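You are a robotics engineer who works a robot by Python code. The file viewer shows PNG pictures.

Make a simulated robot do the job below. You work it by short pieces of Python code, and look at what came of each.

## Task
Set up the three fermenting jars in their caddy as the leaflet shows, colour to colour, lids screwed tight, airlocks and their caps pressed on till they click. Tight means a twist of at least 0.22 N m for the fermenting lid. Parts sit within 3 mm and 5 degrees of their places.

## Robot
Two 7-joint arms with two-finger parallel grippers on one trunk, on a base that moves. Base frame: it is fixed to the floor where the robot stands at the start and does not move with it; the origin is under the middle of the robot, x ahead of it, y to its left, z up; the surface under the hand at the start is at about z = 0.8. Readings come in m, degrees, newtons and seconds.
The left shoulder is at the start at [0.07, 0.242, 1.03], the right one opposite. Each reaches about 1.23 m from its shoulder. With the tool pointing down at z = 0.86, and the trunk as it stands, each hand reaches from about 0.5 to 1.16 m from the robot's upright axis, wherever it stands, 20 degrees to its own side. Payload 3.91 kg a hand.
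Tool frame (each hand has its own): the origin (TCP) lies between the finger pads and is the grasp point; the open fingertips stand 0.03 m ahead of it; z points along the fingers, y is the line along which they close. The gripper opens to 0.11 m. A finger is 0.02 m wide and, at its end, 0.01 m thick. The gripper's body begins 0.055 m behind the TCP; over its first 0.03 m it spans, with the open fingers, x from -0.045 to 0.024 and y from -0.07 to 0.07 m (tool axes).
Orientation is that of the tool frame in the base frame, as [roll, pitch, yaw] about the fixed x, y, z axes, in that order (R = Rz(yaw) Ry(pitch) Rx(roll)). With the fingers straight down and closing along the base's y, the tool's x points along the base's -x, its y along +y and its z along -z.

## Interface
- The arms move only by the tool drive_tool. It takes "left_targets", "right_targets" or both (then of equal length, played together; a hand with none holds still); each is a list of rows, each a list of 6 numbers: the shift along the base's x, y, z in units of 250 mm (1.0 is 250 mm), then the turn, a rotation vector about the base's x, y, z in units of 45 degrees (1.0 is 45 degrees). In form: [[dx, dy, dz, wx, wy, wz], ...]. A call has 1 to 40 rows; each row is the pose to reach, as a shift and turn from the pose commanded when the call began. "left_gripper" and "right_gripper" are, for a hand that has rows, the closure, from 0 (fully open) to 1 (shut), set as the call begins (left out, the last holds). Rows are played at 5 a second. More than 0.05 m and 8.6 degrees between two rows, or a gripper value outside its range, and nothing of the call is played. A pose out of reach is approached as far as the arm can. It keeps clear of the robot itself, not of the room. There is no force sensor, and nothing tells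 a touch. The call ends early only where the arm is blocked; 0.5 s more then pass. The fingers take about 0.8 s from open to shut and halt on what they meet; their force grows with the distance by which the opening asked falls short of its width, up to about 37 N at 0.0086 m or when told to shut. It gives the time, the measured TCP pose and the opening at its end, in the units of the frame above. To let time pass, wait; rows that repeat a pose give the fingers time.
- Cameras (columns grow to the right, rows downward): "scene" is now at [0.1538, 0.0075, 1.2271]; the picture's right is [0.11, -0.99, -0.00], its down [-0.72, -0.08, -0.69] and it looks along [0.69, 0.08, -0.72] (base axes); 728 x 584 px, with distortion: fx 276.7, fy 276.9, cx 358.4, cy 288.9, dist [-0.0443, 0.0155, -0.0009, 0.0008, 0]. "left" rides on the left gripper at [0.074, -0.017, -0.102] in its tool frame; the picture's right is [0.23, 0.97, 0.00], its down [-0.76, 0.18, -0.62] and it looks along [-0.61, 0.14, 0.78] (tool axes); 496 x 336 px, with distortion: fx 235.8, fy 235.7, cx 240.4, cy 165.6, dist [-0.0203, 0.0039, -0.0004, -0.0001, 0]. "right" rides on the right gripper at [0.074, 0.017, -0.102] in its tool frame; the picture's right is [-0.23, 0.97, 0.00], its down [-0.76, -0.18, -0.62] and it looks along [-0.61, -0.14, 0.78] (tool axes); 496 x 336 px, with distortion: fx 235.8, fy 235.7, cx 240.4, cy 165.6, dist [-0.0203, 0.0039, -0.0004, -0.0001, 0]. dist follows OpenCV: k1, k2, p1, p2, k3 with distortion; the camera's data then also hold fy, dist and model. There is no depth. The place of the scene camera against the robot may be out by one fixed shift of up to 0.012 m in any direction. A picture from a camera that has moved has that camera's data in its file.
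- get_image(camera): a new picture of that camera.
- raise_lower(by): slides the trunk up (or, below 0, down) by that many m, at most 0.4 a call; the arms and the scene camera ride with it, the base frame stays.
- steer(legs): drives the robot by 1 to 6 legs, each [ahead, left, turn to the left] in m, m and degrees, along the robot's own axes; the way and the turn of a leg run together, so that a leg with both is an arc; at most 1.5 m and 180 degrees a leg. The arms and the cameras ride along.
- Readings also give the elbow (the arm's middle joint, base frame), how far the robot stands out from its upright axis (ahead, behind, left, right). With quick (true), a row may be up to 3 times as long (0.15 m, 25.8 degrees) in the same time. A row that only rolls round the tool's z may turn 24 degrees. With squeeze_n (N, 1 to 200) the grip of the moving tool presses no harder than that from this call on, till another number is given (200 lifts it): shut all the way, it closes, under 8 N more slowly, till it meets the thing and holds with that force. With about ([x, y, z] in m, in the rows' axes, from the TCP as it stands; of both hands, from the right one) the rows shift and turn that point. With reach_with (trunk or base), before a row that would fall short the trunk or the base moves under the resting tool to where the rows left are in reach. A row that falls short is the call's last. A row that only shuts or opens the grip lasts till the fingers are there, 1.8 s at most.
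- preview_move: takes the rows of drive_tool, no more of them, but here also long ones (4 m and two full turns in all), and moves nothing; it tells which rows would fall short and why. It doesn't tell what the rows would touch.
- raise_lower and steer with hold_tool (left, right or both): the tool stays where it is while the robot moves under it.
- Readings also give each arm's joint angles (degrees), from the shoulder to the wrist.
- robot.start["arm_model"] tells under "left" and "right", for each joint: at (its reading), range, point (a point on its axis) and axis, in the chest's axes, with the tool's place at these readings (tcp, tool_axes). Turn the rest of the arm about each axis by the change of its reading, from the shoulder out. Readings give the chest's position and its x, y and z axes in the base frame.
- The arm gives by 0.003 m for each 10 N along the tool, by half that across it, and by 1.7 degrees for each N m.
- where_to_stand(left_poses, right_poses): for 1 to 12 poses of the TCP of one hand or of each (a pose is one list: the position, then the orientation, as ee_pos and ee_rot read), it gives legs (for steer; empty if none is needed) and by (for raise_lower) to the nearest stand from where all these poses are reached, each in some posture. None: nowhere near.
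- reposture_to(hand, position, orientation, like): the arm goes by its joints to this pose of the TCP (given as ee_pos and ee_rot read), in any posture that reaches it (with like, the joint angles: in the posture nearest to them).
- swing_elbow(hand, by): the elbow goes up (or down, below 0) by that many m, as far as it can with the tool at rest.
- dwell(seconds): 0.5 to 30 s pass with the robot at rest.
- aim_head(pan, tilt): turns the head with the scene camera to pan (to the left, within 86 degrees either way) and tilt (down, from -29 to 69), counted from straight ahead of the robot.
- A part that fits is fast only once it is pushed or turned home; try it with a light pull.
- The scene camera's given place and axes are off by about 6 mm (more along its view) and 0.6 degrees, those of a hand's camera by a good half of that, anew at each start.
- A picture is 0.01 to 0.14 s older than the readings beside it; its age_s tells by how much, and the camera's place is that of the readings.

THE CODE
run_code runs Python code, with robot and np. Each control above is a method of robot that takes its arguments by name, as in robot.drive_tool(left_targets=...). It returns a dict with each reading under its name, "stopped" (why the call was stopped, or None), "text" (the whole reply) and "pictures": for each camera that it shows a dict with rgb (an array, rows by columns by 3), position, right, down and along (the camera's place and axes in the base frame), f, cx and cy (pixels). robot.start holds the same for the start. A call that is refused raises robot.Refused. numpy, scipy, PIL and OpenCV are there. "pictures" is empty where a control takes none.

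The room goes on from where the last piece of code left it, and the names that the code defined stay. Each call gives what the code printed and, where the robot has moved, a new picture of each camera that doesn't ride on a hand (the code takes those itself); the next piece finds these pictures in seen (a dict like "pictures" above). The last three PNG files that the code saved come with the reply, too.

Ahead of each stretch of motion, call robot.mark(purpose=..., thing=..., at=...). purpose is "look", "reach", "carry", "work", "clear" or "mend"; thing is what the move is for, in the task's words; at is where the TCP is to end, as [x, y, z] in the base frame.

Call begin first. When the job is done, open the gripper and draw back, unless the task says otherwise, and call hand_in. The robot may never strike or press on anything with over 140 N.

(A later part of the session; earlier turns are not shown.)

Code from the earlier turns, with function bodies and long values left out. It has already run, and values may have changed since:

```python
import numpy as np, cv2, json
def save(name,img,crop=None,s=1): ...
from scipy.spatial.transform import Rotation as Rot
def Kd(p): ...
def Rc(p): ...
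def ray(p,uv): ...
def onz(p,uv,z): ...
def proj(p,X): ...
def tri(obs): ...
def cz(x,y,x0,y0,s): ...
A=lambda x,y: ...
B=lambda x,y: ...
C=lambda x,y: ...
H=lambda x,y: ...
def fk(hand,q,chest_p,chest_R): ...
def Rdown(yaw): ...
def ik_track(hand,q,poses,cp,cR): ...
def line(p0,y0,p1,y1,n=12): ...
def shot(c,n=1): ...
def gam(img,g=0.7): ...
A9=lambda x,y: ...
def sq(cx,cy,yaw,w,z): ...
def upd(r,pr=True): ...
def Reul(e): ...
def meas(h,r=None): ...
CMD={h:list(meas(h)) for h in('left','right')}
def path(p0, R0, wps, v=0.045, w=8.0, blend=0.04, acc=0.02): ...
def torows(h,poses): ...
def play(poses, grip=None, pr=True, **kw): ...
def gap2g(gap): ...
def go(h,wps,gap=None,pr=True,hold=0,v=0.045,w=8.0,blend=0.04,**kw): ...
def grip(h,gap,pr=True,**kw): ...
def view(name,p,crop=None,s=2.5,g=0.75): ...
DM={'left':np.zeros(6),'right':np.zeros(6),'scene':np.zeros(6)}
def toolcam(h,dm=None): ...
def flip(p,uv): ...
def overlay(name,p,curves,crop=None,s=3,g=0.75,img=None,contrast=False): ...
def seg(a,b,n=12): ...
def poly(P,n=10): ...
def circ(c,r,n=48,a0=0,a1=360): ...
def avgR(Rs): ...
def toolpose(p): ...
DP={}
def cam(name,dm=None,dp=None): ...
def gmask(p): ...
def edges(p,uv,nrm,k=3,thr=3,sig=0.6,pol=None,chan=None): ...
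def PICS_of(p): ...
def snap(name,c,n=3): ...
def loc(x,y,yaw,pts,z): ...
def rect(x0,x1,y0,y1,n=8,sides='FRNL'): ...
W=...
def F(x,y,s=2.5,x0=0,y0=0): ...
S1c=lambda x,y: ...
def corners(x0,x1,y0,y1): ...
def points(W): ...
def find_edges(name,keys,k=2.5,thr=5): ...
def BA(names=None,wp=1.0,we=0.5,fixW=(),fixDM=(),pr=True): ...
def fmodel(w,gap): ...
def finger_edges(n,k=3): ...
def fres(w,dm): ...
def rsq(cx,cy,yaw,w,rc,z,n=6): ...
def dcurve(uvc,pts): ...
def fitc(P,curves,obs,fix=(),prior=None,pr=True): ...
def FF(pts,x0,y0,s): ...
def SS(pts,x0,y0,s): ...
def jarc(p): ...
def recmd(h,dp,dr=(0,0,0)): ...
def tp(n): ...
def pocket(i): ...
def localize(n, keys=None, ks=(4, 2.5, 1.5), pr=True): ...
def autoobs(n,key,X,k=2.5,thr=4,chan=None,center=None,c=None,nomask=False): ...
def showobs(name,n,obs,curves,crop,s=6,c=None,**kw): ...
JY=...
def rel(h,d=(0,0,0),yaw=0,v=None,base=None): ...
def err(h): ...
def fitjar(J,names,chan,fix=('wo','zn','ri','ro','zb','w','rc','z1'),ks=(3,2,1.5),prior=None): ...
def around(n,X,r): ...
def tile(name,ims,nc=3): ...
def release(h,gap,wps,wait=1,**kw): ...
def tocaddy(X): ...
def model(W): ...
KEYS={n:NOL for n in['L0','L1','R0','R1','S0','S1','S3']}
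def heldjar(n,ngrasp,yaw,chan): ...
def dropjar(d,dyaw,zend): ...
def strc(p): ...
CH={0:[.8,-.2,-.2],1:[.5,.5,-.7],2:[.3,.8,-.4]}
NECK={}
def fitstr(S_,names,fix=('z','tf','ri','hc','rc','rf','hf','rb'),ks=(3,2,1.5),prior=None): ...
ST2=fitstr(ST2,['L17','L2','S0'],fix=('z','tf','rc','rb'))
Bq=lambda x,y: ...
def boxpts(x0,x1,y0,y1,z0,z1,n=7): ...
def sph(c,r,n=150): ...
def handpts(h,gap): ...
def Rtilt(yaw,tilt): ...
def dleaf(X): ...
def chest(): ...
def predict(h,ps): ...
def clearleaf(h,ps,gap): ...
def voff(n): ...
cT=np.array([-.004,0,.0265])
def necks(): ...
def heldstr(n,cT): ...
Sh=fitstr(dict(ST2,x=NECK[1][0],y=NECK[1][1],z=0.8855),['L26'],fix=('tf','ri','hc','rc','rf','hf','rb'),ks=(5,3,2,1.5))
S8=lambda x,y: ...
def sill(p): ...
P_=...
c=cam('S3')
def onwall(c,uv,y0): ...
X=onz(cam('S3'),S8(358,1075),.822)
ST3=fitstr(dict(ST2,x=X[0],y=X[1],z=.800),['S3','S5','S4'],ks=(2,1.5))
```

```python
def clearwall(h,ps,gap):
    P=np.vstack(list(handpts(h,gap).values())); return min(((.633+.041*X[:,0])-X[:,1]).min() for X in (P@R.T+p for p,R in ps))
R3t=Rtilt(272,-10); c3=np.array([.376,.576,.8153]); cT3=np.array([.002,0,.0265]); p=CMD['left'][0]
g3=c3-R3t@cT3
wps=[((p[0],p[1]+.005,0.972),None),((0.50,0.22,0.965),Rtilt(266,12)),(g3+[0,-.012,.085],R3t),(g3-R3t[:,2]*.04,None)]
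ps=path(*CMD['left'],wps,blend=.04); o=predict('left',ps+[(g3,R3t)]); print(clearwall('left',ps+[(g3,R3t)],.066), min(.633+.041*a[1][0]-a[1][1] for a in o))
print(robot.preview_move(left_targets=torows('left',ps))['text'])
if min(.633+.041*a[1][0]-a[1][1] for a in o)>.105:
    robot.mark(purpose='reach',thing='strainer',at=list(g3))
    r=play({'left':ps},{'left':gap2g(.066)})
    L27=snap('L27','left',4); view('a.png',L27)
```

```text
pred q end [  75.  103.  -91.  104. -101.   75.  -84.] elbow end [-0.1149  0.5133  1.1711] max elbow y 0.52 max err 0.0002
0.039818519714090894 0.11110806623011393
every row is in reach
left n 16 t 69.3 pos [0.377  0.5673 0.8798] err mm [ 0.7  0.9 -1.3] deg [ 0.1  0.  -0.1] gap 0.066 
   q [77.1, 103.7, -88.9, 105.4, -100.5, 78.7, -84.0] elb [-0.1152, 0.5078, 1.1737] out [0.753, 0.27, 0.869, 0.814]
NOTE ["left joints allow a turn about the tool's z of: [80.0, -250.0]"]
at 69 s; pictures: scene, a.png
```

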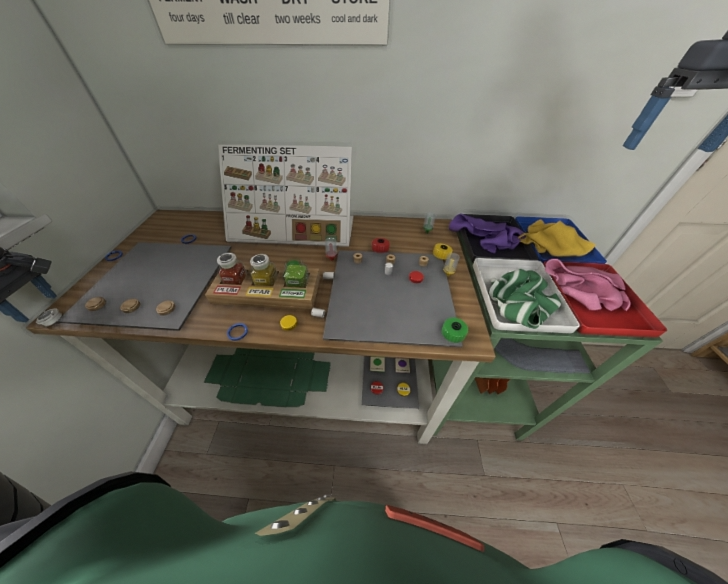

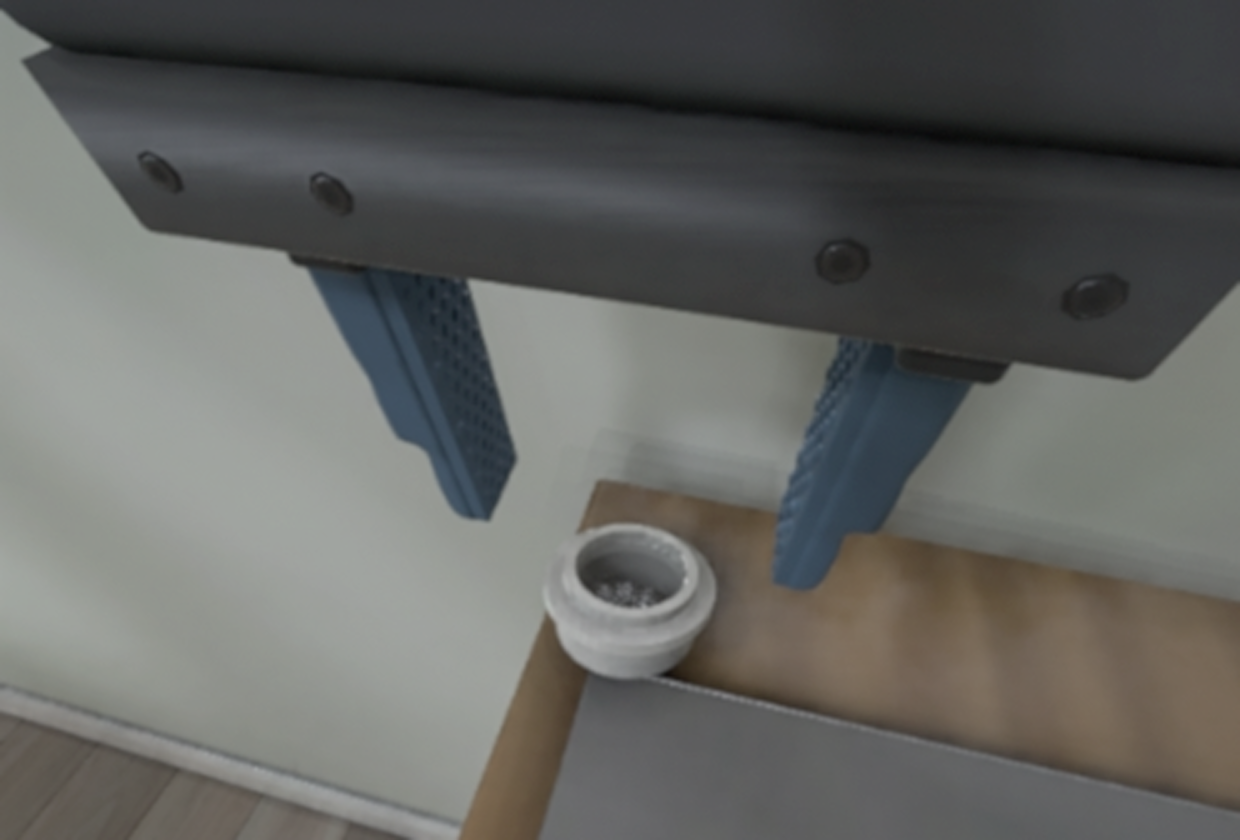

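```python
KEYS['L27']=['mN','mL']; localize('L27',KEYS['L27'])
def strt(p):
    R=Rot.from_rotvec([np.radians(p['ax']),np.radians(p['ay']),0]).as_matrix(); o=np.array([p['x'],p['y'],p['z']])
    c=lambda r,z:circ((0,0,z),r)@R.T+o
    return {'ci':c(p['ri'],p['hc']),'co':c(p['rc'],p['hc']),'fo':c(p['rf'],p['hf']),'fb':c(p['rf'],p['hf']-.004),'b':c(p['rb'],0)}
S3_=dict(ST2,x=.376,y=.576,z=.80,ax=0,ay=0)
for k in(4,3,2,1.5):
    ob=[autoobs('L27','ci',strt(S3_)['ci'],k,4,[-.58]*3)]
    S3_=fitc(S3_,strt,ob,fix=('tf','ri','hc','rc','rf','hf','rb'),pr=k==1.5)
a=showobs(None,'L27',ob,list(strt(S3_).values()),(205,195,300,285),7.5,contrast=True); b=overlay(None,cam('L27'),[],(205,195,300,285),7.5,contrast=True)
tile('a.png',[a,b])
```

```text
L27 edges 9 rms 0.2 dp [ 0.04 -0.9  -0.43] [-0.02  0.   -0.  ] tool (array([0.3769, 0.5661, 0.8794]), array([-179.9698,   10.0814,  -87.975 ]))
x=0.3757(0.0002) y=0.5697(0.0004) z=0.8027(0.0005) ax=-13.2015(0.3531) ay=-0.8728(0.3738) rms 0.22
at 69 s; pictures: a.png
```

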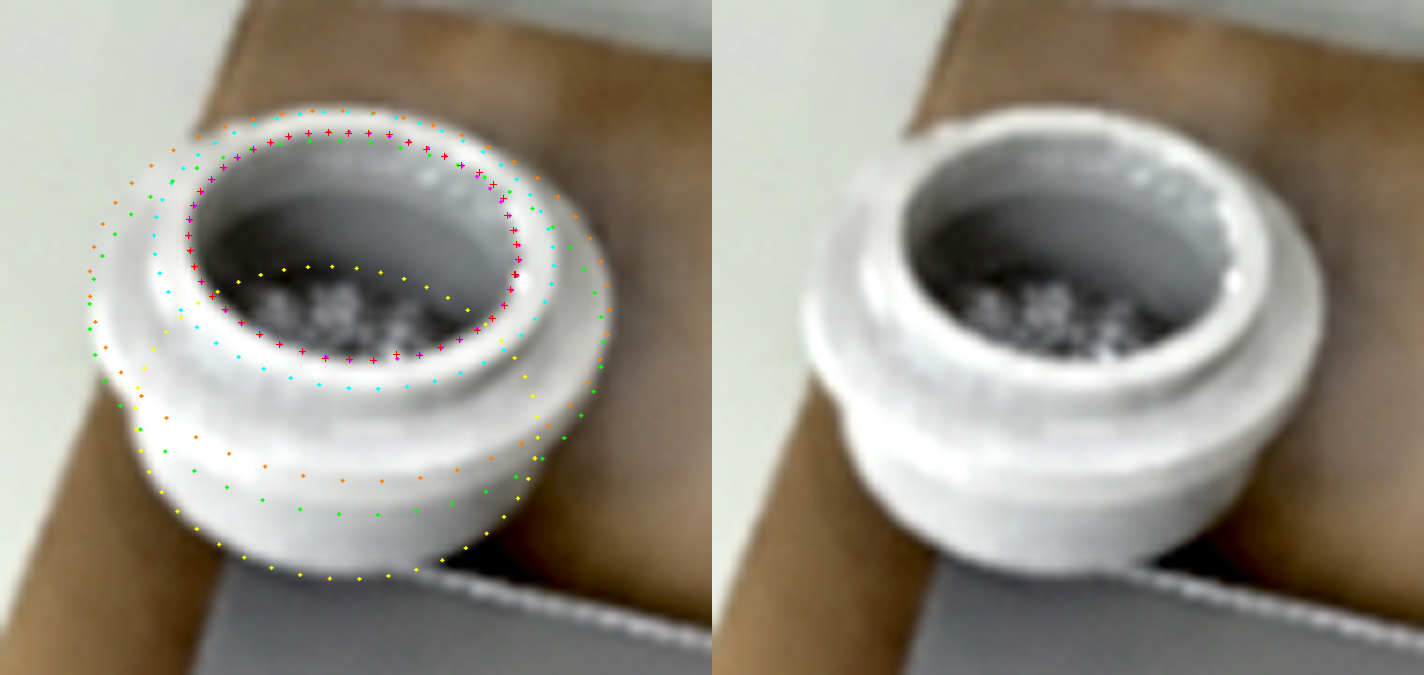

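```python
ob2=ob+[('L27','fo',FF([(614,300),(92,300),(365,472)],205,195,7.5)),('L27','b',FF([(350,573),(230,550),(450,555)],205,195,7.5))]
ob2+=[autoobs(n,'ci',strt(S3_)['ci'],1.5,4,[-.58]*3) for n in('S5','S0')]
S3_=fitc(S3_,strt,ob2,fix=('tf','ri','hc','rc','rf','hf','rb'),prior={'z':(.804,.0007)})
Rs=Rot.from_rotvec([np.radians(S3_['ax']),np.radians(S3_['ay']),0]).as_matrix()
c3=np.array([S3_['x'],S3_['y'],S3_['z']])+Rs[:,2]*.016; cT3=np.array([.003,0,.0262])
g3=c3-R3t@cT3+voff('L27'); print(c3,g3,voff('L27'))
r=go('left',[(g3,None,.02)],pr=False)
L28=snap('L28','left',2)
r=grip('left',0)
L29=snap('L29','left',4); localize('L29',['mN','mL']); localize('L28',['mN','mL'])
S4_=dict(S3_)
for k in(4,3,2,1.5):
    ob=[autoobs('L29','ci',strt(S4_)['ci'],k,4,[-.58]*3,nomask=True)]
    S4_=fitc(S4_,strt,ob,fix=('tf','ri','hc','rc','rf','hf','rb'),pr=k==1.5)
tile('a.png',[overlay(None,cam(n),list(strt(s_).values()),(180,150,330,280),4.8) for n,s_ in(('L28',S3_),('L29',S4_))])
```

```text
x=0.3756(0.0002) y=0.5686(0.0002) z=0.8038(0.0002) ax=-14.8929(0.3762) ay=-0.2241(0.5291) rms 0.53
[0.3755 0.5727 0.8192] [0.375  0.5714 0.8472] [-0.0005  0.0003  0.0017]
NOTE ["left joints allow a turn about the tool's z of: [80.0, -250.0]"]
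left n 1 t 71.4 pos [0.3749 0.5704 0.8464] err mm [-0.1 -1.  -0.8] deg [ 0.01 -0.39  0.03] gap 0.046 
   q [75.0, 103.0, -90.8, 104.3, -101.0, 74.5, -83.7] elb [-0.112, 0.513, 1.1777] out [0.752, 0.27, 0.873, 0.814]
NOTE ["left joints allow a turn about the tool's z of: [80.0, -250.0]"]
L29 edges 7 rms 0.11 dp [ 0.   -0.01 -0.  ] [-0.    0.01 -0.01] tool (array([0.3756, 0.5711, 0.8466]), array([-179.6263,    9.9568,  -87.8446]))
L28 edges 7 rms 0.11 dp [ 0.02 -0.41 -0.24] [-0.  0. -0.] tool (array([0.3752, 0.5707, 0.8465]), array([179.9792,  10.071 , -88.0033]))
x=0.3760(0.0001) y=0.5701(0.0004) z=0.8036(0.0004) ax=-13.5338(0.2652) ay=-1.8503(0.2622) rms 0.27
at 71 s; pictures: scene, a.png
```

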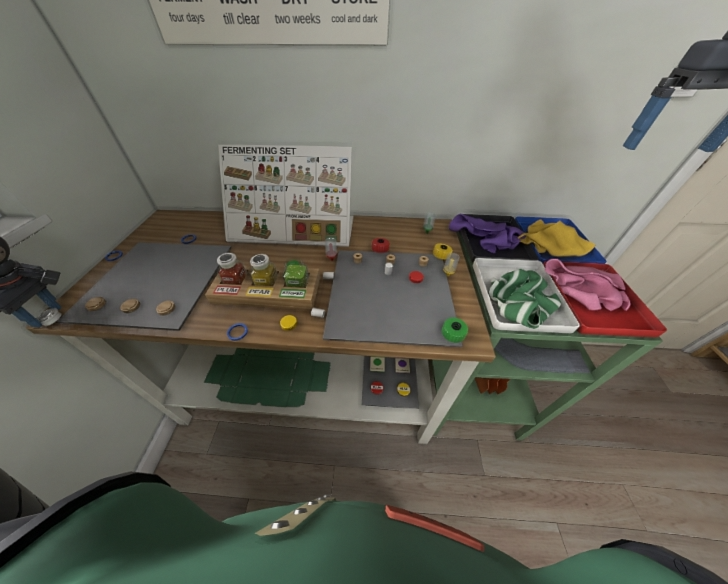

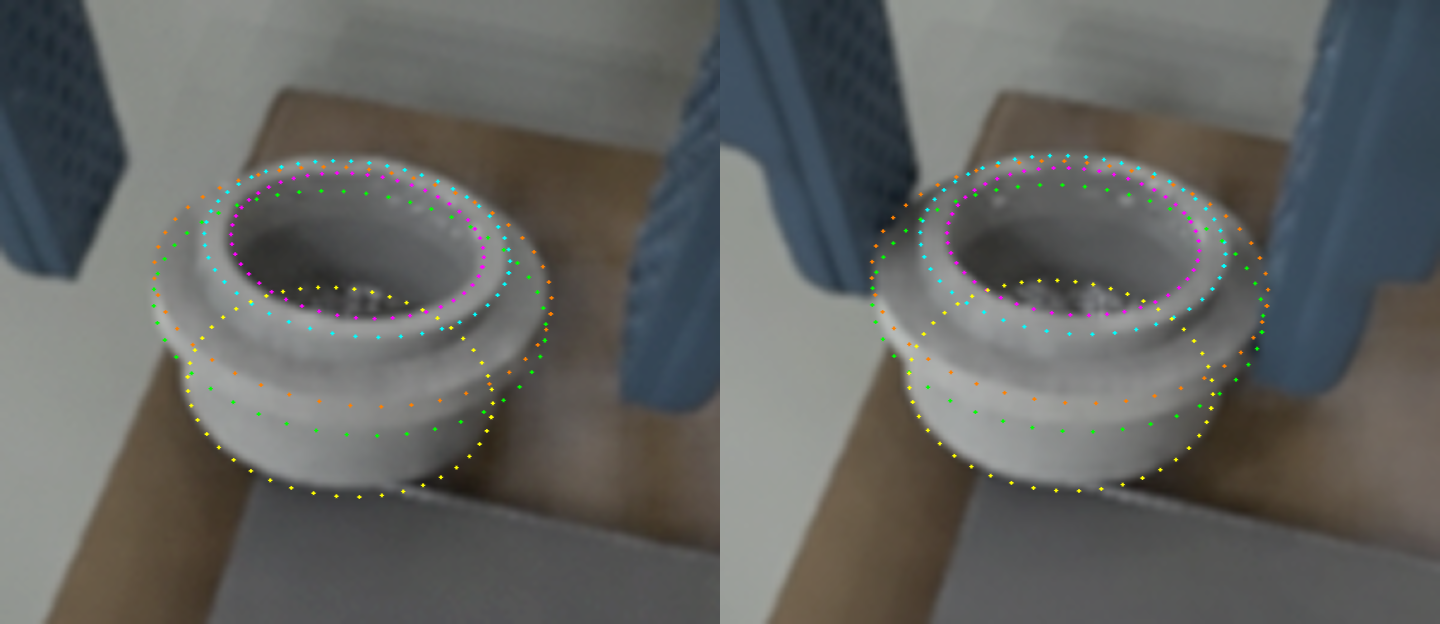

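```python
t,R=cam('L29')['tool']; Rs=Rot.from_rotvec([np.radians(-13.3),np.radians(-1.2),0]).as_matrix()
oT=R.T@(np.array([S4_['x'],S4_['y'],S4_['z']])-t); Rp=Rs.T@R; print(oT,Rot.from_matrix(Rp).as_euler('xyz',degrees=True))
h3=np.r_[NECK[2],0.9065]-Rp@oT
robot.mark(purpose='carry',thing='strainer',at=list(h3))
p=CMD['left'][0]
wps=[(p+[0.005,-.015,.06],None),((0.47,0.28,0.975),None),(h3+[0,0,.03],Rp),(h3,None)]
ps=path(*CMD['left'],wps,blend=.035); o=predict('left',ps)
r=play({'left':ps})
L30=snap('L30','left',4); KEYS['L30']=['cN','cF','cR']+[a+b+c for a in'li' for b in '12' for c in 'RNL']; localize('L30',KEYS['L30'])
t,R=cam('L30')['tool']; o_=t+R@oT; S5_=dict(S4_,x=o_[0],y=o_[1],z=o_[2],ax=0,ay=0); print(o_)
for k in(3,2,1.5):
    ob=[autoobs('L30','ci',strt(S5_)['ci'],k,4,[-.58]*3,nomask=True)]
    S5_=fitc(S5_,strt,ob,fix=('tf','ri','hc','rc','rf','hf','rb'),pr=k==1.5,prior={'z':(o_[2],.0005)})
print(NECK[2])
overlay('a.png',cam('L30'),list(strt(S5_).values())+[model(W)[k] for k in KEYS['L30']],(100,130,400,336),4)
S6=snap('S6','scene',3); overlay('b.png',cam('S6'),list(strt(S5_).values())[:3],(260,220,330,300),10)
```

```text
[ 0.0085 -0.0001  0.0421] [179.6196  23.2914 -88.0618]
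pred q end [  84.   47.  -86.  119. -100.  114.  -17.] elbow end [0.3637 0.3482 1.1174] max elbow y 0.522 max err 0.0002
left n 18 t 76.2 pos [ 0.556  -0.0448  0.9486] err mm [0.  0.  0.1] deg [ 0.12 -0.25 -0.15] gap 0.046 
   q [100.9, 46.0, -106.0, 119.8, -93.9, 101.7, -15.4] elb [0.3654, 0.3403, 1.2195] out [0.752, 0.27, 0.693, 0.819]
NOTE ["left joints allow a turn about the tool's z of: [150.0, -190.0]"]
L30 edges 54 rms 0.19 dp [ 0.39 -0.97  0.04] [-0.   -0.01  0.02] tool (array([ 0.5559, -0.0454,  0.9483]), array([179.884 ,  23.3765, -88.0881]))
[ 0.5556 -0.0365  0.9063]
x=0.5560(0.0001) y=-0.0367(0.0003) z=0.9067(0.0002) ax=0.1955(0.2174) ay=-1.3226(0.2545) rms 0.21
[ 0.5554 -0.036 ]
at 76 s; pictures: scene, a.png, b.png
```

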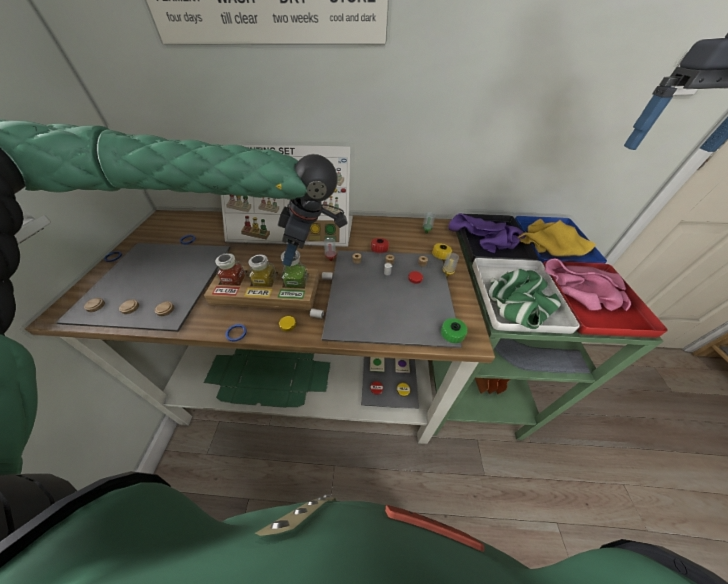

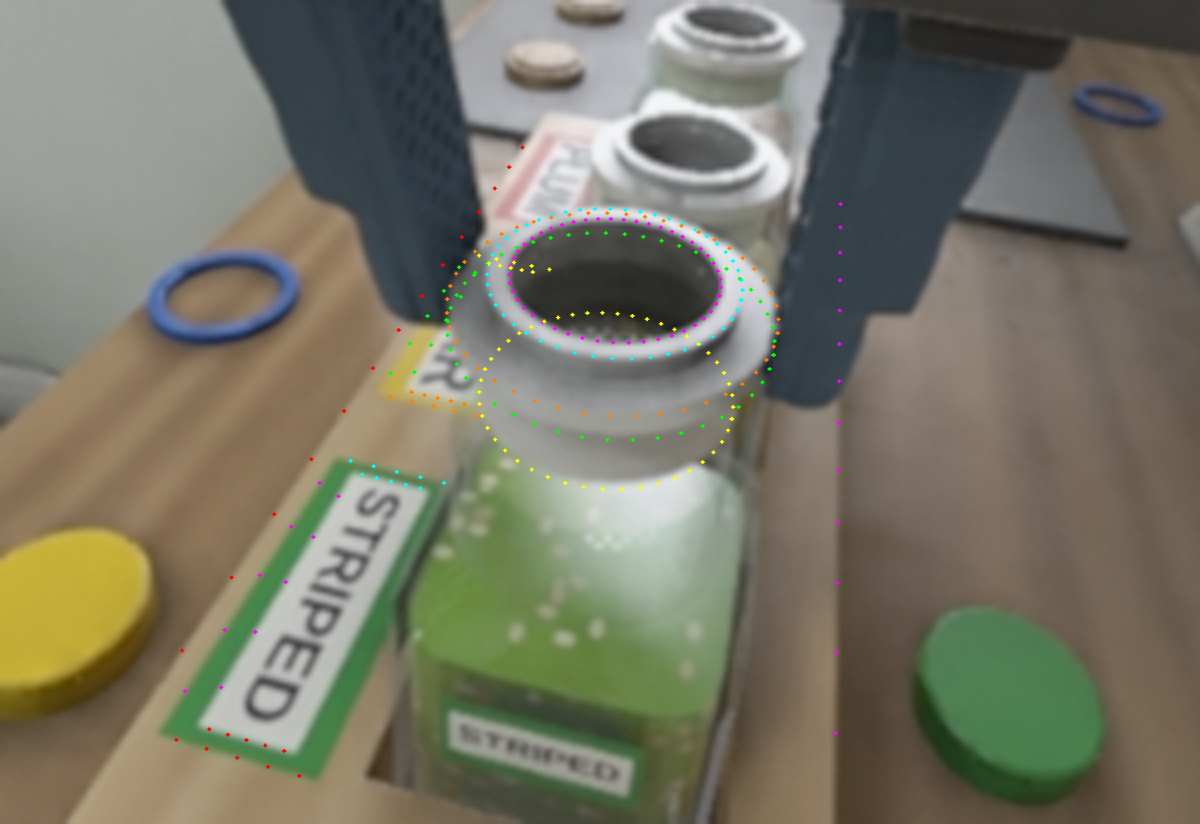

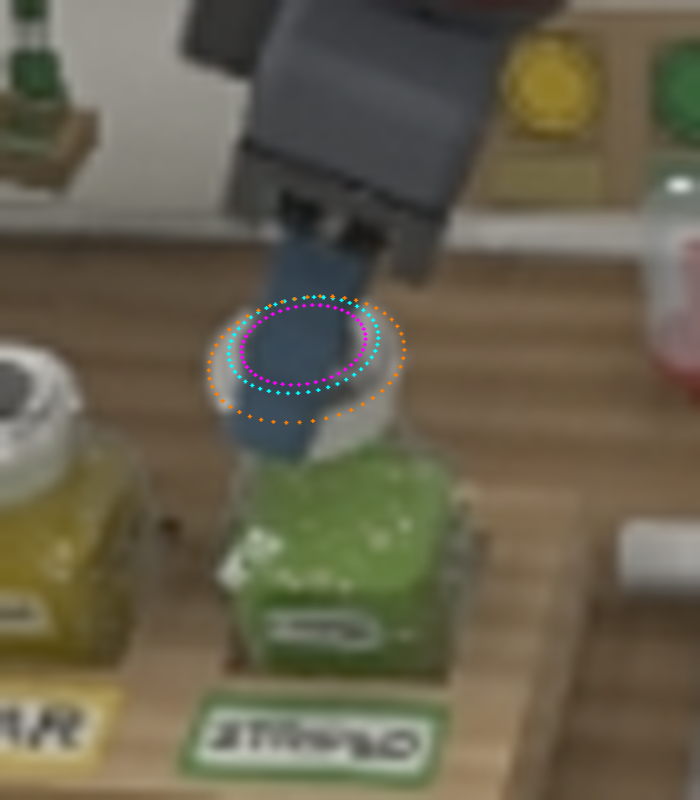

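```python
r=go('left',[rel('left',(-.0004,.0006,-.003),0,.008),rel('left',(-.0004,.0006,-.016),0,.008)])
if err('left')[2]<3:
    robot.mark(purpose='clear',thing='strainer',at=[NECK[2][0],NECK[2][1],0.97])
    r=grip('left',0.064)
L31=snap('L31','left',3); localize('L31',KEYS['L30'])
S6_=dict(S5_,z=.8855)
for k in(5,3,2,1.5):
    ob=[autoobs('L31','ci',strt(S6_)['ci'],k,4,[-.58]*3,nomask=True)]
    S6_=fitc(S6_,strt,ob,fix=('tf','ri','hc','rc','rf','hf','rb'),pr=k==1.5)
overlay('a.png',cam('L31'),list(strt(S6_).values())[:3],(100,100,400,336),4)
def sil(c,x,y,r,z0,z1,inner=False,n=48):
    # outline of an upright cylinder (or of its hole) seen from camera c
    a=np.radians(np.linspace(0,360,n)); d=np.c_[np.cos(a),np.sin(a)]; X=np.array([x,y])+r*d
    near=((c['position'][:2]-X)*d).sum(1)>0
    return np.c_[X,np.where(near!=inner,z0,z1)]
def fitring(P,names,fix=(),ks=(3,2,1.5),prior=None):
    cs={n:cam(n) for n in names}
    def cv(p):
        o={}
        for n in names:
            o[n+'o']=sil(cs[n],p['x'],p['y'],p['ro'],p['z'],p['z']+p['h']); o[n+'i']=sil(cs[n],p['x'],p['y'],p['ri'],p['z'],p['z']+p['h'],True)
        return o
    for k in ks:
        Cv=cv(P); ob=[]
        for n in names: ob+=[autoobs(n,n+'o',Cv[n+'o'],k,4,[-.7,0,.7]),autoobs(n,n+'i',Cv[n+'i'],k,4,[.7,0,-.7])]
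        ob=[o for o in ob if len(o[2])]; P=fitc(P,cv,ob,fix=fix,pr=k==ks[-1],prior=prior)
    return P,ob,cv(P)
X=onz(cam('L25'),F(352,435),.802)
nm=['L11','L25','L26','L30','L12','S0']
RG3,ob,Cv=fitring(dict(x=X[0],y=X[1],z=.80,h=.004,ro=.0245,ri=.0195),nm)
tile('b.png',[showobs(None,n,ob,[Cv[n+'o'],Cv[n+'i']],around(n,[RG3['x'],RG3['y'],.802],40),5.5) for n in nm])
RG1,ob,Cv=fitring(dict(RG3,x=.752,y=.41),['L9','L3','L13','S0'],fix=('h','ro','ri'))
RG2,ob,Cv=fitring(dict(RG3,x=.638,y=.607),['L9','L3','S0'],fix=('h','ro','ri'))
```

```text
left n 3 t 77.5 pos [ 0.5556 -0.0444  0.9329] err mm [ 0.  -0.2  0.4] deg [ 0.12 -0.25 -0.15] gap 0.046 
   q [100.8, 45.8, -107.4, 119.8, -94.6, 100.4, -15.1] elb [0.3659, 0.3392, 1.2148] out [0.752, 0.27, 0.692, 0.818]
NOTE ["left joints allow a turn about the tool's z of: [150.0, -190.0]"]
left n 1 t 78.1 pos [ 0.5556 -0.0444  0.9328] err mm [ 0.  -0.2  0.3] deg [ 0.21 -0.16 -0.01] gap 0.0636 
   q [100.8, 45.8, -107.4, 119.7, -94.6, 100.4, -15.1] elb [0.3659, 0.3392, 1.2148] out [0.753, 0.27, 0.692, 0.818]
NOTE ["left joints allow a turn about the tool's z of: [150.0, -190.0]"]
L31 edges 62 rms 0.26 dp [-0.3  -0.84 -0.57] [-0.03  0.01  0.02] tool (array([ 0.5558, -0.0446,  0.9321]), array([179.768 ,  23.4272, -88.0219]))
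x=0.5556(0.0001) y=-0.0364(0.0004) z=0.8855(0.0003) ax=0.0553(0.2668) ay=-0.0149(0.2791) rms 0.07
x=0.3966(0.0001) y=0.0786(0.0000) z=0.8018(0.0001) h=0.0016(0.0001) ro=0.0243(0.0000) ri=0.0190(0.0000) rms 0.35
x=0.7525(0.0002) y=0.4090(0.0001) z=0.8017(0.0002) rms 0.55
x=0.6387(0.0002) y=0.6086(0.0004) z=0.8017(0.0004) rms 0.57
at 78 s; pictures: scene, a.png, b.png
```

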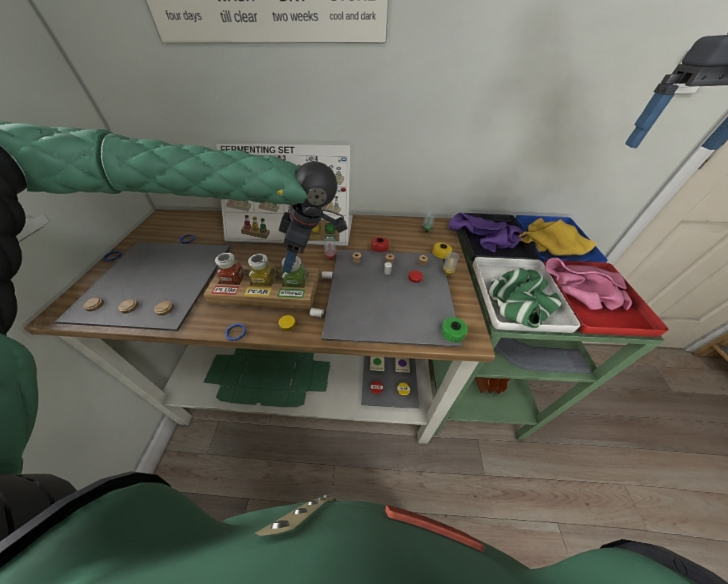

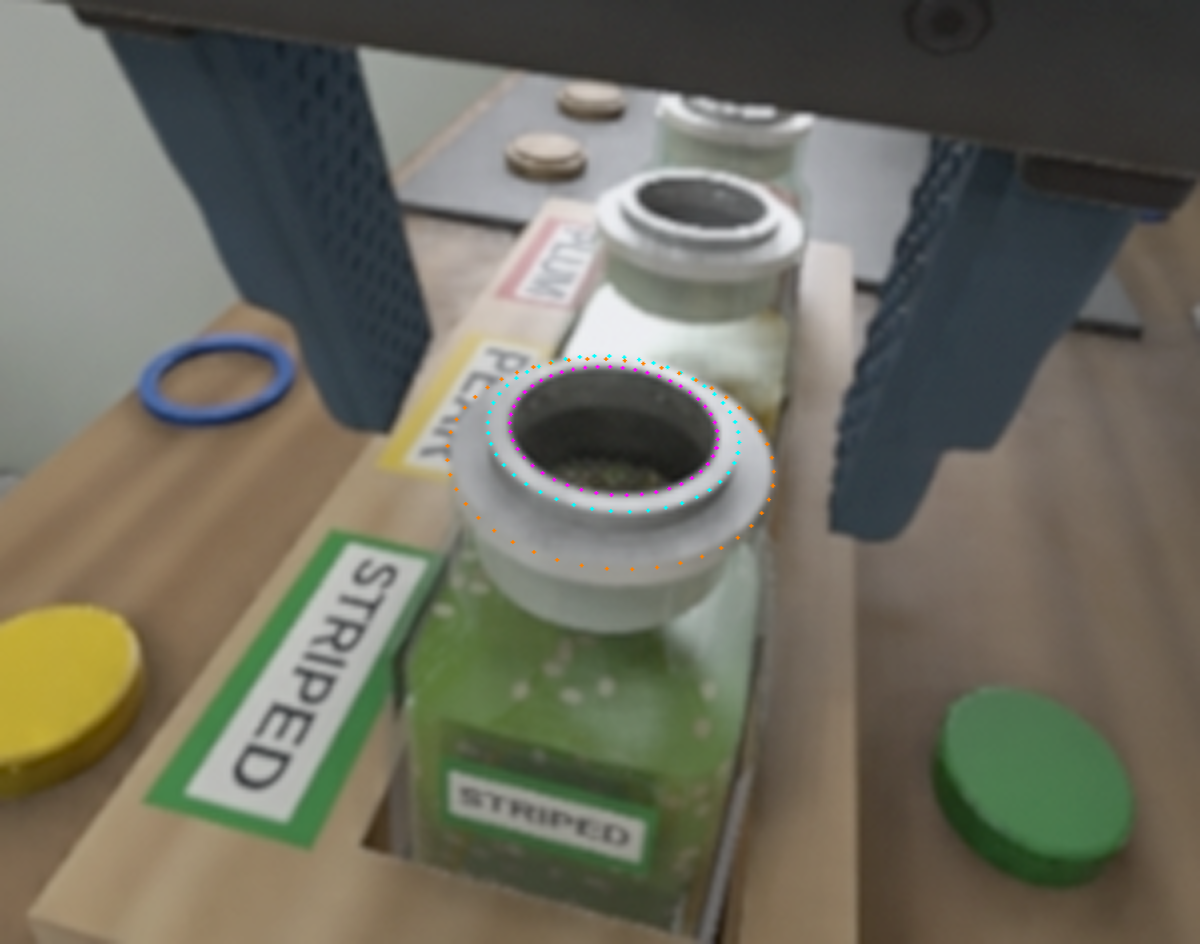

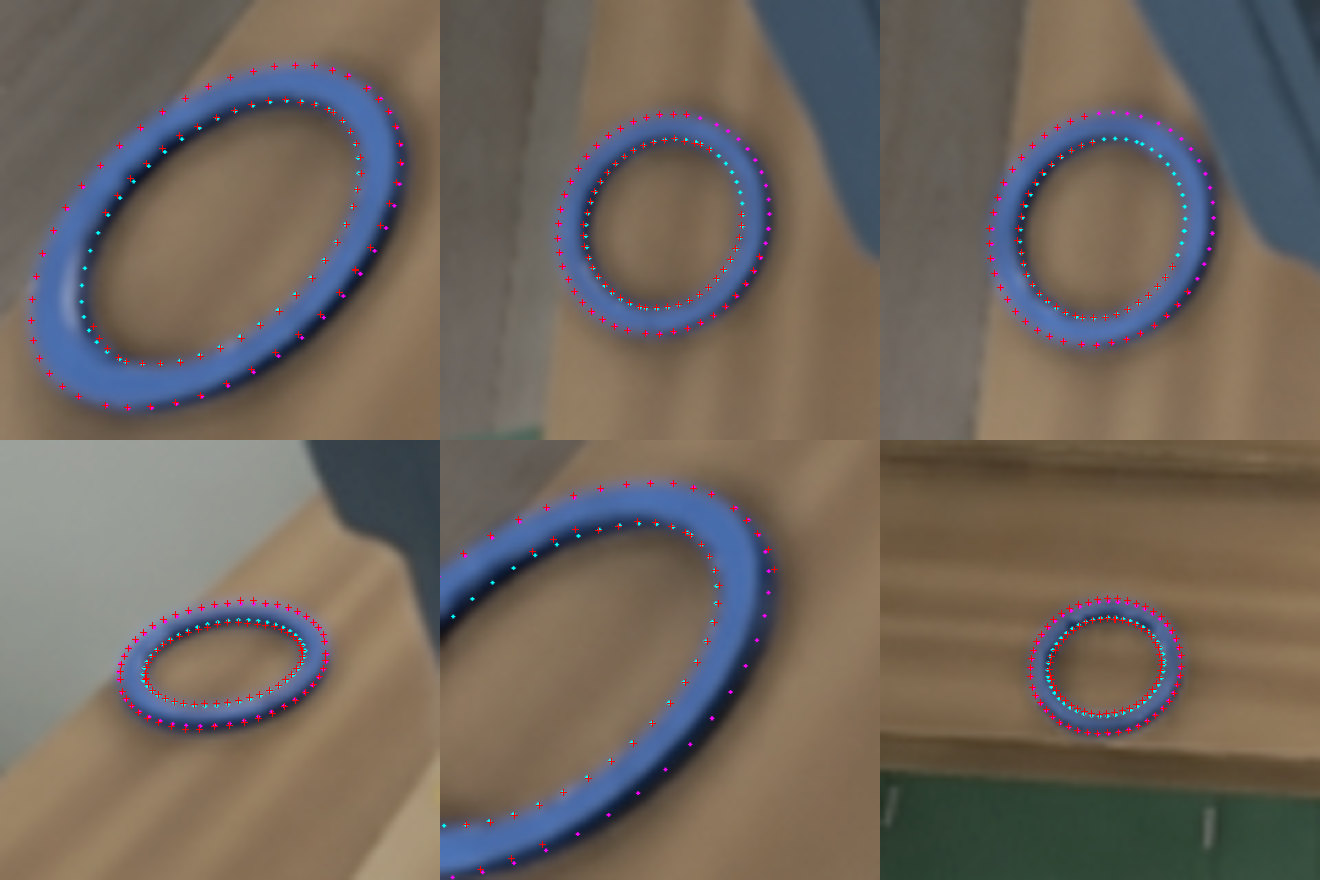

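```python
STR={0:np.array([.5484,.1403]),1:np.array([.5525,.0527]),2:np.array([.5556,-.0364])}
p=CMD['left'][0]
robot.mark(purpose='reach',thing='sealing ring',at=[RG3['x'],RG3['y'],0.83])
wps=[(p+[0,-.003,.035],None),((0.43,0.06,0.95),Rdown(235)),((RG3['x'],RG3['y'],0.90),Rdown(225)),((RG3['x'],RG3['y'],0.855),None)]
ps=path(*CMD['left'],wps,blend=.035); o=predict('left',ps); print(robot.preview_move(left_targets=torows('left',ps+[(ps[-1][0]-[0,0,.025],ps[-1][1])]))['text'])
r=play({'left':ps})
L32=snap('L32','left',4); KEYS['L32']=['cN','mN','mR']; localize('L32',KEYS['L32'])
RGa,ob,Cv=fitring(dict(RG3),['L32'],fix=('h','ro','ri'),prior={'z':(.8018,.0005)})
showobs('a.png','L32',ob,[Cv['L32o'],Cv['L32i']]+[model(W)[k] for k in KEYS['L32']],(0,60,496,336),2.5); print(voff('L32'))
```

```text
pred q end [  94.   78. -109.  138. -101.   79.  -73.] elbow end [0.1227 0.4962 1.15  ] max elbow y 0.497 max err 0.0002
every row is in reach
left n 11 t 80.8 pos [0.3958 0.0788 0.8556] err mm [-0.8  0.2  0.6] deg [ 0.21 -0.07 -0.1 ] gap 0.0636 
   q [93.8, 77.0, -108.8, 138.3, -101.5, 79.2, -72.7] elb [0.1294, 0.4946, 1.1465] out [0.752, 0.27, 0.846, 0.816]
NOTE ["left joints allow a turn about the tool's z of: [100.0, -240.0]"]
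L32 edges 3 rms 0.08 dp [0.22 0.01 0.24] [-0.   -0.01  0.  ] tool (array([0.3952, 0.0789, 0.8559]), array([ 179.9828,    0.2467, -135.1055]))
x=0.3962(0.0000) y=0.0783(0.0001) z=0.8023(0.0001) rms 0.26
[ 0.0014 -0.0003 -0.0009]
at 81 s; pictures: scene, a.png
```

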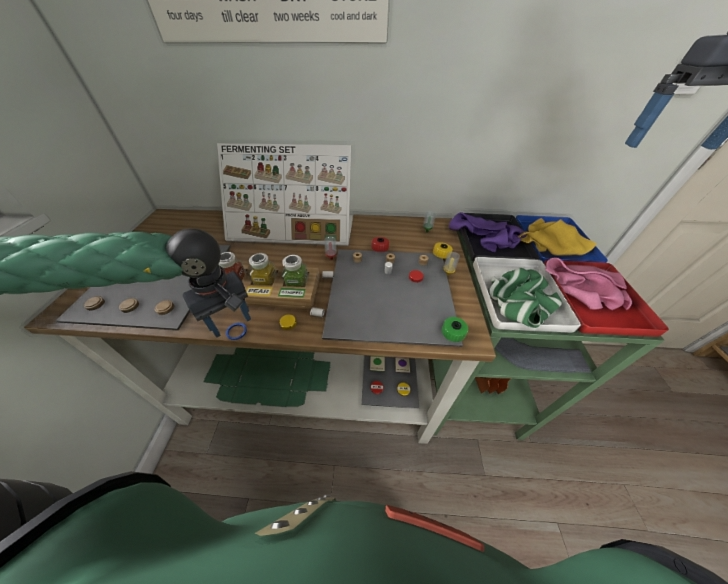

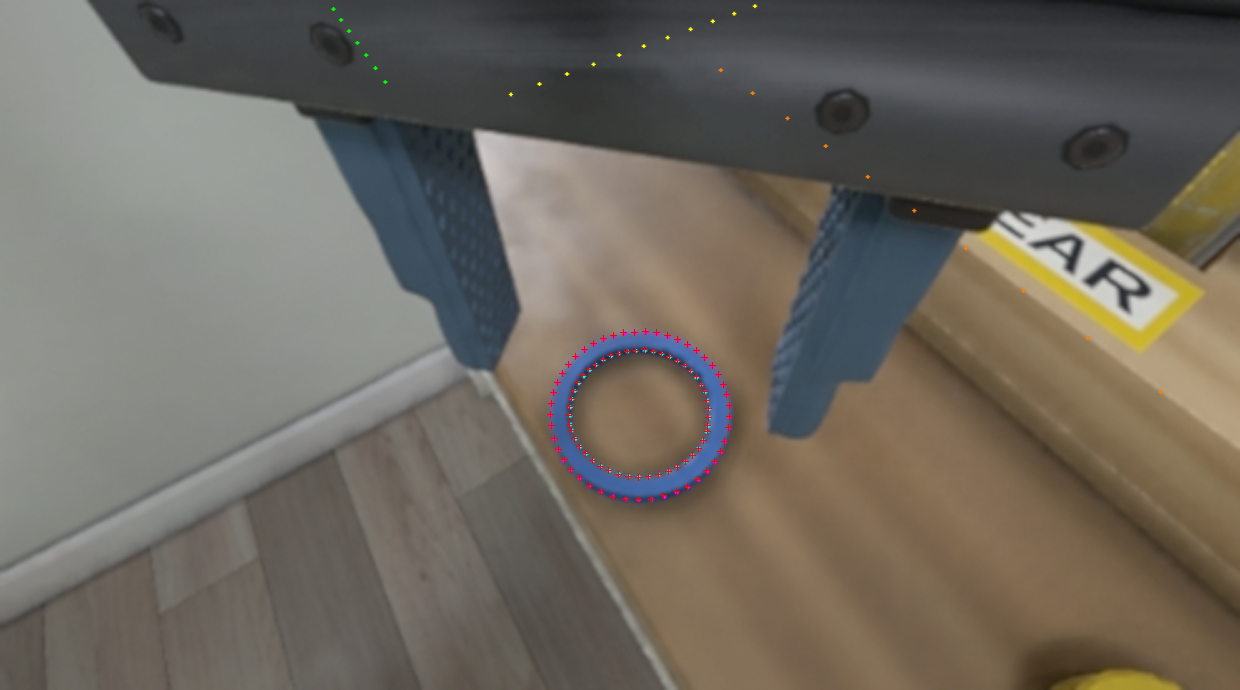

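```python
r=go('left',[((.3962+.0012,.0783-.0003,0.8297),None,.012)])
L33=snap('L33','left',2)
r=grip('left',0,squeeze_n=14)
L34=snap('L34','left',3)
print(tp('L33'),tp('L34'))
tile('a.png',[overlay(None,cam(n),[],(180,150,330,280),4.8) for n in('L33','L34')])
```

```text
left n 3 t 81.7 pos [0.3979 0.0787 0.8304] err mm [0.5 0.7 0.7] deg [ 0.28 -0.28 -0.1 ] gap 0.0636 
   q [91.3, 76.2, -109.7, 137.3, -104.2, 77.3, -72.2] elb [0.1369, 0.4917, 1.1414] out [0.753, 0.27, 0.844, 0.816]
NOTE ["left joints allow a turn about the tool's z of: [100.0, -240.0]"]
left n 1 t 83.8 pos [0.398  0.0791 0.8304] err mm [0.6 1.1 0.7] deg [ 0.21 -0.07  0.  ] gap 0.0471 
   q [91.5, 76.1, -110.2, 137.1, -104.2, 77.1, -72.2] elb [0.1368, 0.493, 1.1465] out [0.753, 0.27, 0.844, 0.816]
NOTE ["left joints allow a turn about the tool's z of: [100.0, -240.0]"]
(array([0.3978, 0.0784, 0.8307]), array([ 179.9947,    0.3384, -135.0731])) (array([0.3978, 0.0787, 0.8306]), array([ 179.8957,    0.1443, -134.9898]))
at 84 s; pictures: scene, a.png
```

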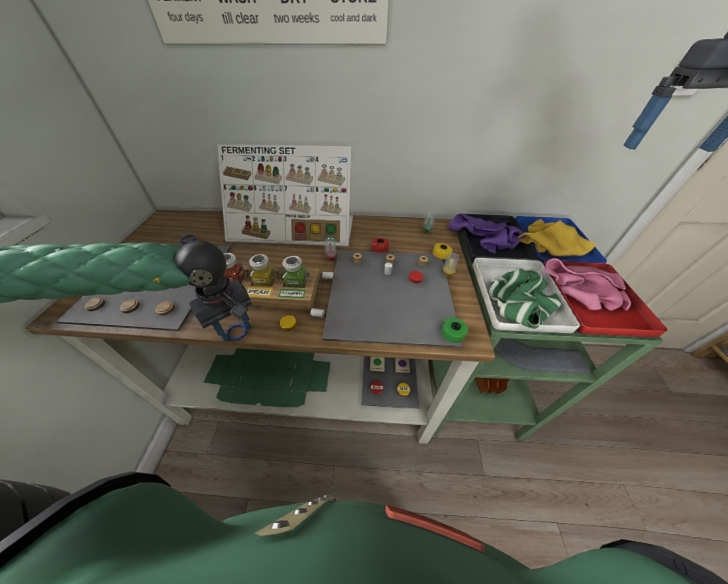

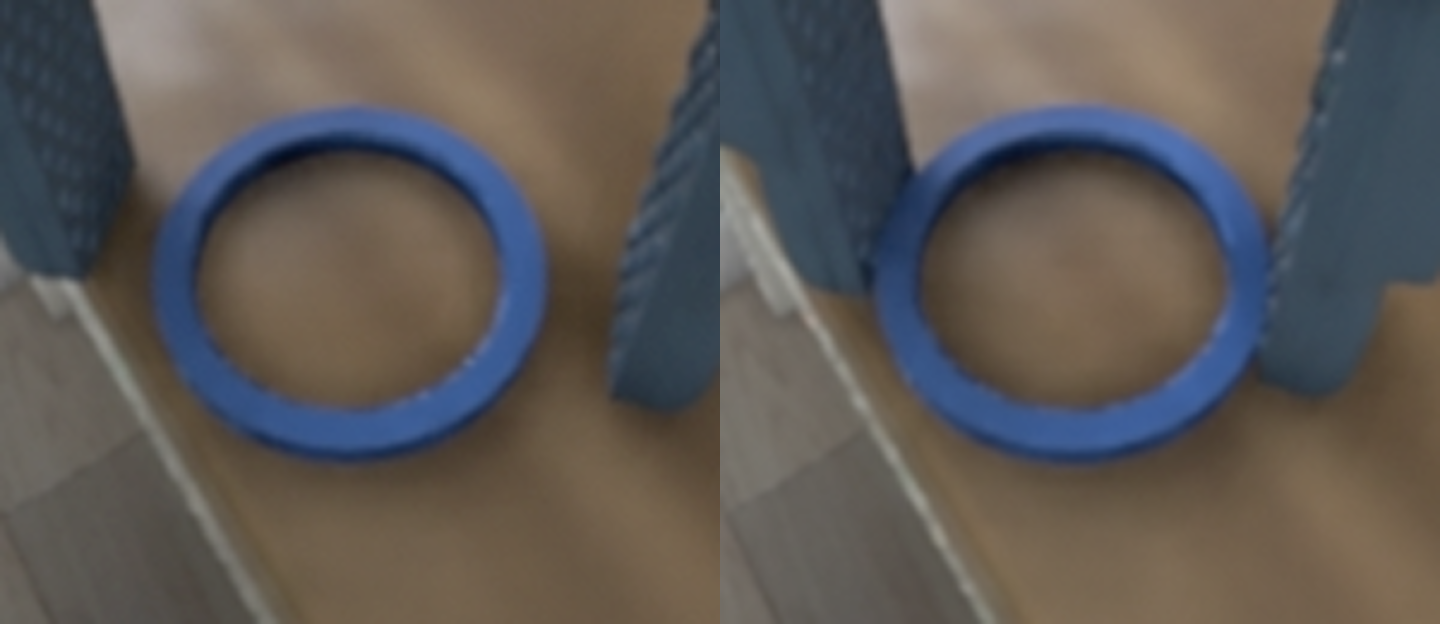

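```python
def heldring(n,oT,tilt_free=False):
    t,R=cam(n)['tool']; o=t+R@oT
    P,ob,Cv=fitring(dict(RG3,x=o[0],y=o[1],z=o[2]),[n],fix=('h','ro','ri'),prior={'z':(o[2],.0004)},ks=(4,2.5,1.5))
    return P,ob,Cv,R.T@(np.array([P['x'],P['y'],P['z']])-t)
P,ob,Cv,oT=heldring('L34',np.array([0,0,.0283])); print(oT)
Rq=Rdown(215); h=np.r_[STR[2],0.9075+.004+.0018]-Rq@oT
robot.mark(purpose='carry',thing='sealing ring',at=list(h-[0,0,.008]))
p=CMD['left'][0]
r=go('left',[(p+[0,0,.10],None),(h+[-.04,.02,.018],Rq),(h+[0,0,.015],Rq),(h,None)],blend=.03)
L35=snap('L35','left',4); KEYS['L35']=['cN','cF','cR']+[a+b+c for a in'li' for b in '12' for c in 'FRNL']; localize('L35',KEYS['L35'])
P,ob,Cv,oT2=heldring('L35',oT); print(oT2,STR[2])
Sx=dict(ST2,x=STR[2][0],y=STR[2][1],z=.8855)
showobs('a.png','L35',ob,[Cv['L35o'],Cv['L35i'],strc(Sx)['ci'],strc(Sx)['co']],(170,140,340,300),6)
```

```text
x=0.3968(0.0001) y=0.0779(0.0001) z=0.8033(0.0002) rms 0.42
[0.0013 0.0001 0.0273]
left n 9 t 86.1 pos [ 0.5561 -0.0362  0.9408] err mm [-0.6 -0.5  0.2] deg [ 0.22  0.03 -0.1 ] gap 0.0471 
   q [98.6, 55.3, -102.1, 121.2, -88.9, 83.0, -79.7] elb [0.3059, 0.3972, 1.1943] out [0.752, 0.27, 0.751, 0.817]
NOTE ["left joints allow a turn about the tool's z of: [90.0, -250.0]"]
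L35 edges 96 rms 0.19 dp [ 0.14 -0.06 -0.  ] [0.02 0.   0.09] tool (array([ 0.5562, -0.0363,  0.9403]), array([ 179.8583,    0.0323, -145.008 ]))
x=0.5550(0.0001) y=-0.0371(0.0001) z=0.9132(0.0001) rms 0.34
[ 0.0015 -0.      0.0271] [ 0.5556 -0.0364]
at 86 s; pictures: scene, a.png
```

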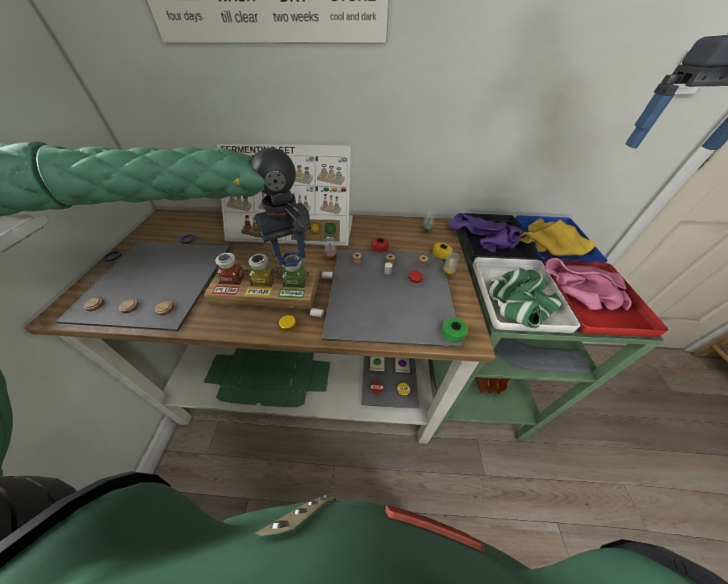

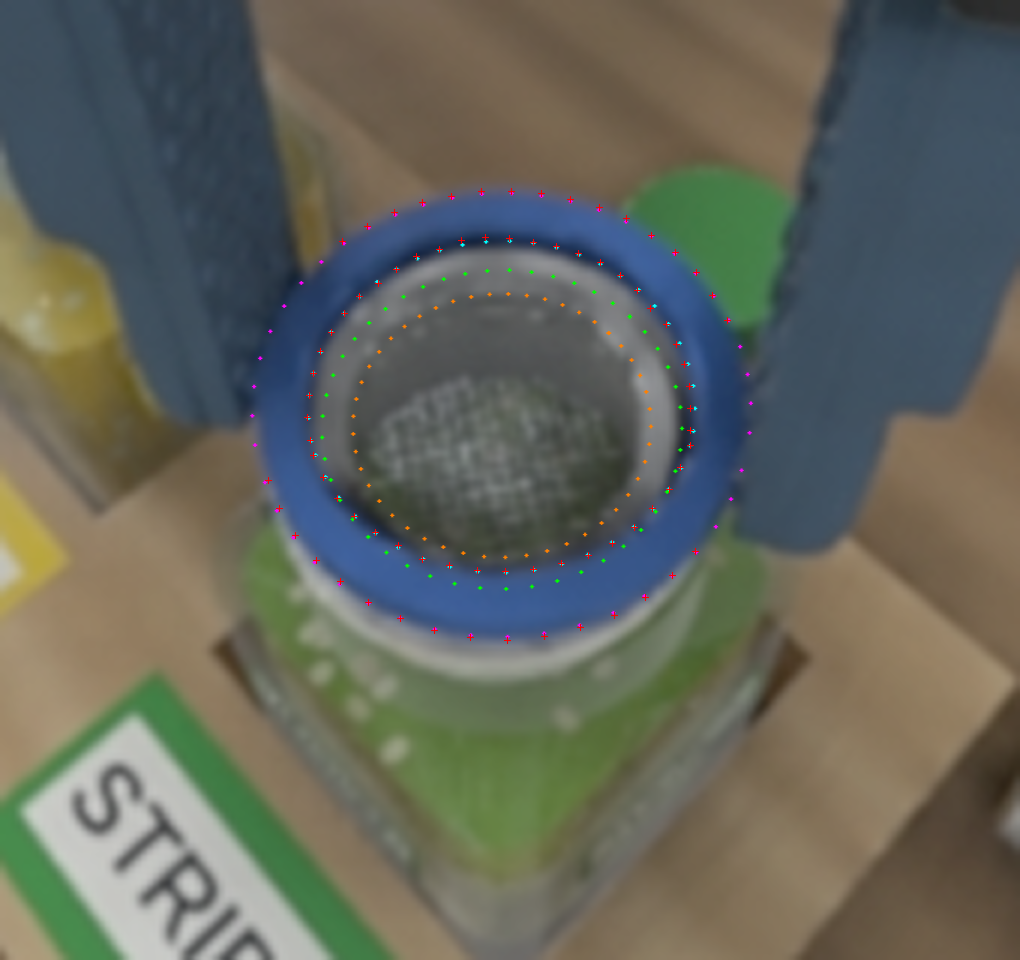

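```python
def strunder(n,i):
    Sx=dict(ST2,x=STR[i][0],y=STR[i][1],z=.8855); c=cam(n)
    for k in(2.5,1.5):
        X=strc(Sx)['ci']; d=(X[:,:2]-[Sx['x'],Sx['y']])/Sx['ri']; u=c['position'][:2]-[Sx['x'],Sx['y']]; u/=np.linalg.norm(u)
        o=autoobs(n,'ci',X,k,4,[-.58]*3,nomask=True); e=o[2]; Xe=onz(c,e,.8855+Sx['hc']); keep=((Xe[:,:2]-[Sx['x'],Sx['y']])@u)/Sx['ri']<0.35
        Sx=fitc(Sx,strc,[(n,'ci',e[keep])],fix=('z','tf','ri','hc','rc','rf','hf','rb'),pr=k==1.5)
    return np.array([Sx['x'],Sx['y']])
d=strunder('L35',2)-[P['x'],P['y']]; print(d)
if np.abs(d).max()<.002:
    r=go('left',[rel('left',(d[0],d[1],-.002),0,.005),rel('left',(d[0],d[1],-.0078),0,.005)])
    L36=snap('L36','left',2)
    if err('left')[2]<2:
        robot.mark(purpose='clear',thing='sealing ring',at=[STR[2][0],STR[2][1],0.97])
        r=grip('left',0.064,squeeze_n=200)
    L37=snap('L37','left',3); localize('L37',KEYS['L35'])
    P,ob,Cv=fitring(dict(RG3,x=STR[2][0],y=STR[2][1],z=.905),['L37'],fix=('h','ro','ri'))
    tile('a.png',[overlay(None,cam(n),[],(180,150,330,290),4.8) for n in('L36','L37')])
```

```text
x=0.5551(0.0001) y=-0.0358(0.0001) rms 0.38
[0.0001 0.0013]
left n 2 t 86.7 pos [ 0.558  -0.035   0.9334] err mm [ 1.2 -0.6  0.6] deg [ 0.22  0.03 -0.1 ] gap 0.0471 
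   q [98.1, 55.4, -102.3, 121.0, -89.4, 82.7, -79.8] elb [0.3042, 0.4002, 1.1911] out [0.752, 0.27, 0.751, 0.818]
NOTE ["left joints allow a turn about the tool's z of: [90.0, -250.0]"]
left n 1 t 87.3 pos [ 0.5587 -0.0346  0.9315] err mm [ 1.9 -0.2 -1.3] deg [ 0.3   0.09 -0.2 ] gap 0.0642 
   q [98.0, 55.3, -102.4, 121.0, -89.5, 82.8, -79.8] elb [0.3042, 0.4002, 1.1911] out [0.753, 0.27, 0.751, 0.818]
NOTE ["left joints allow a turn about the tool's z of: [90.0, -250.0]"]
L37 edges 99 rms 0.24 dp [-1.01 -0.19  0.42] [0.01 0.05 0.12] tool (array([ 0.5573, -0.035 ,  0.9323]), array([ 179.6668,    0.055 , -145.0075]))
x=0.5553(0.0001) y=-0.0358(0.0001) z=0.9071(0.0002) rms 0.59
at 87 s; pictures: scene, a.png
```

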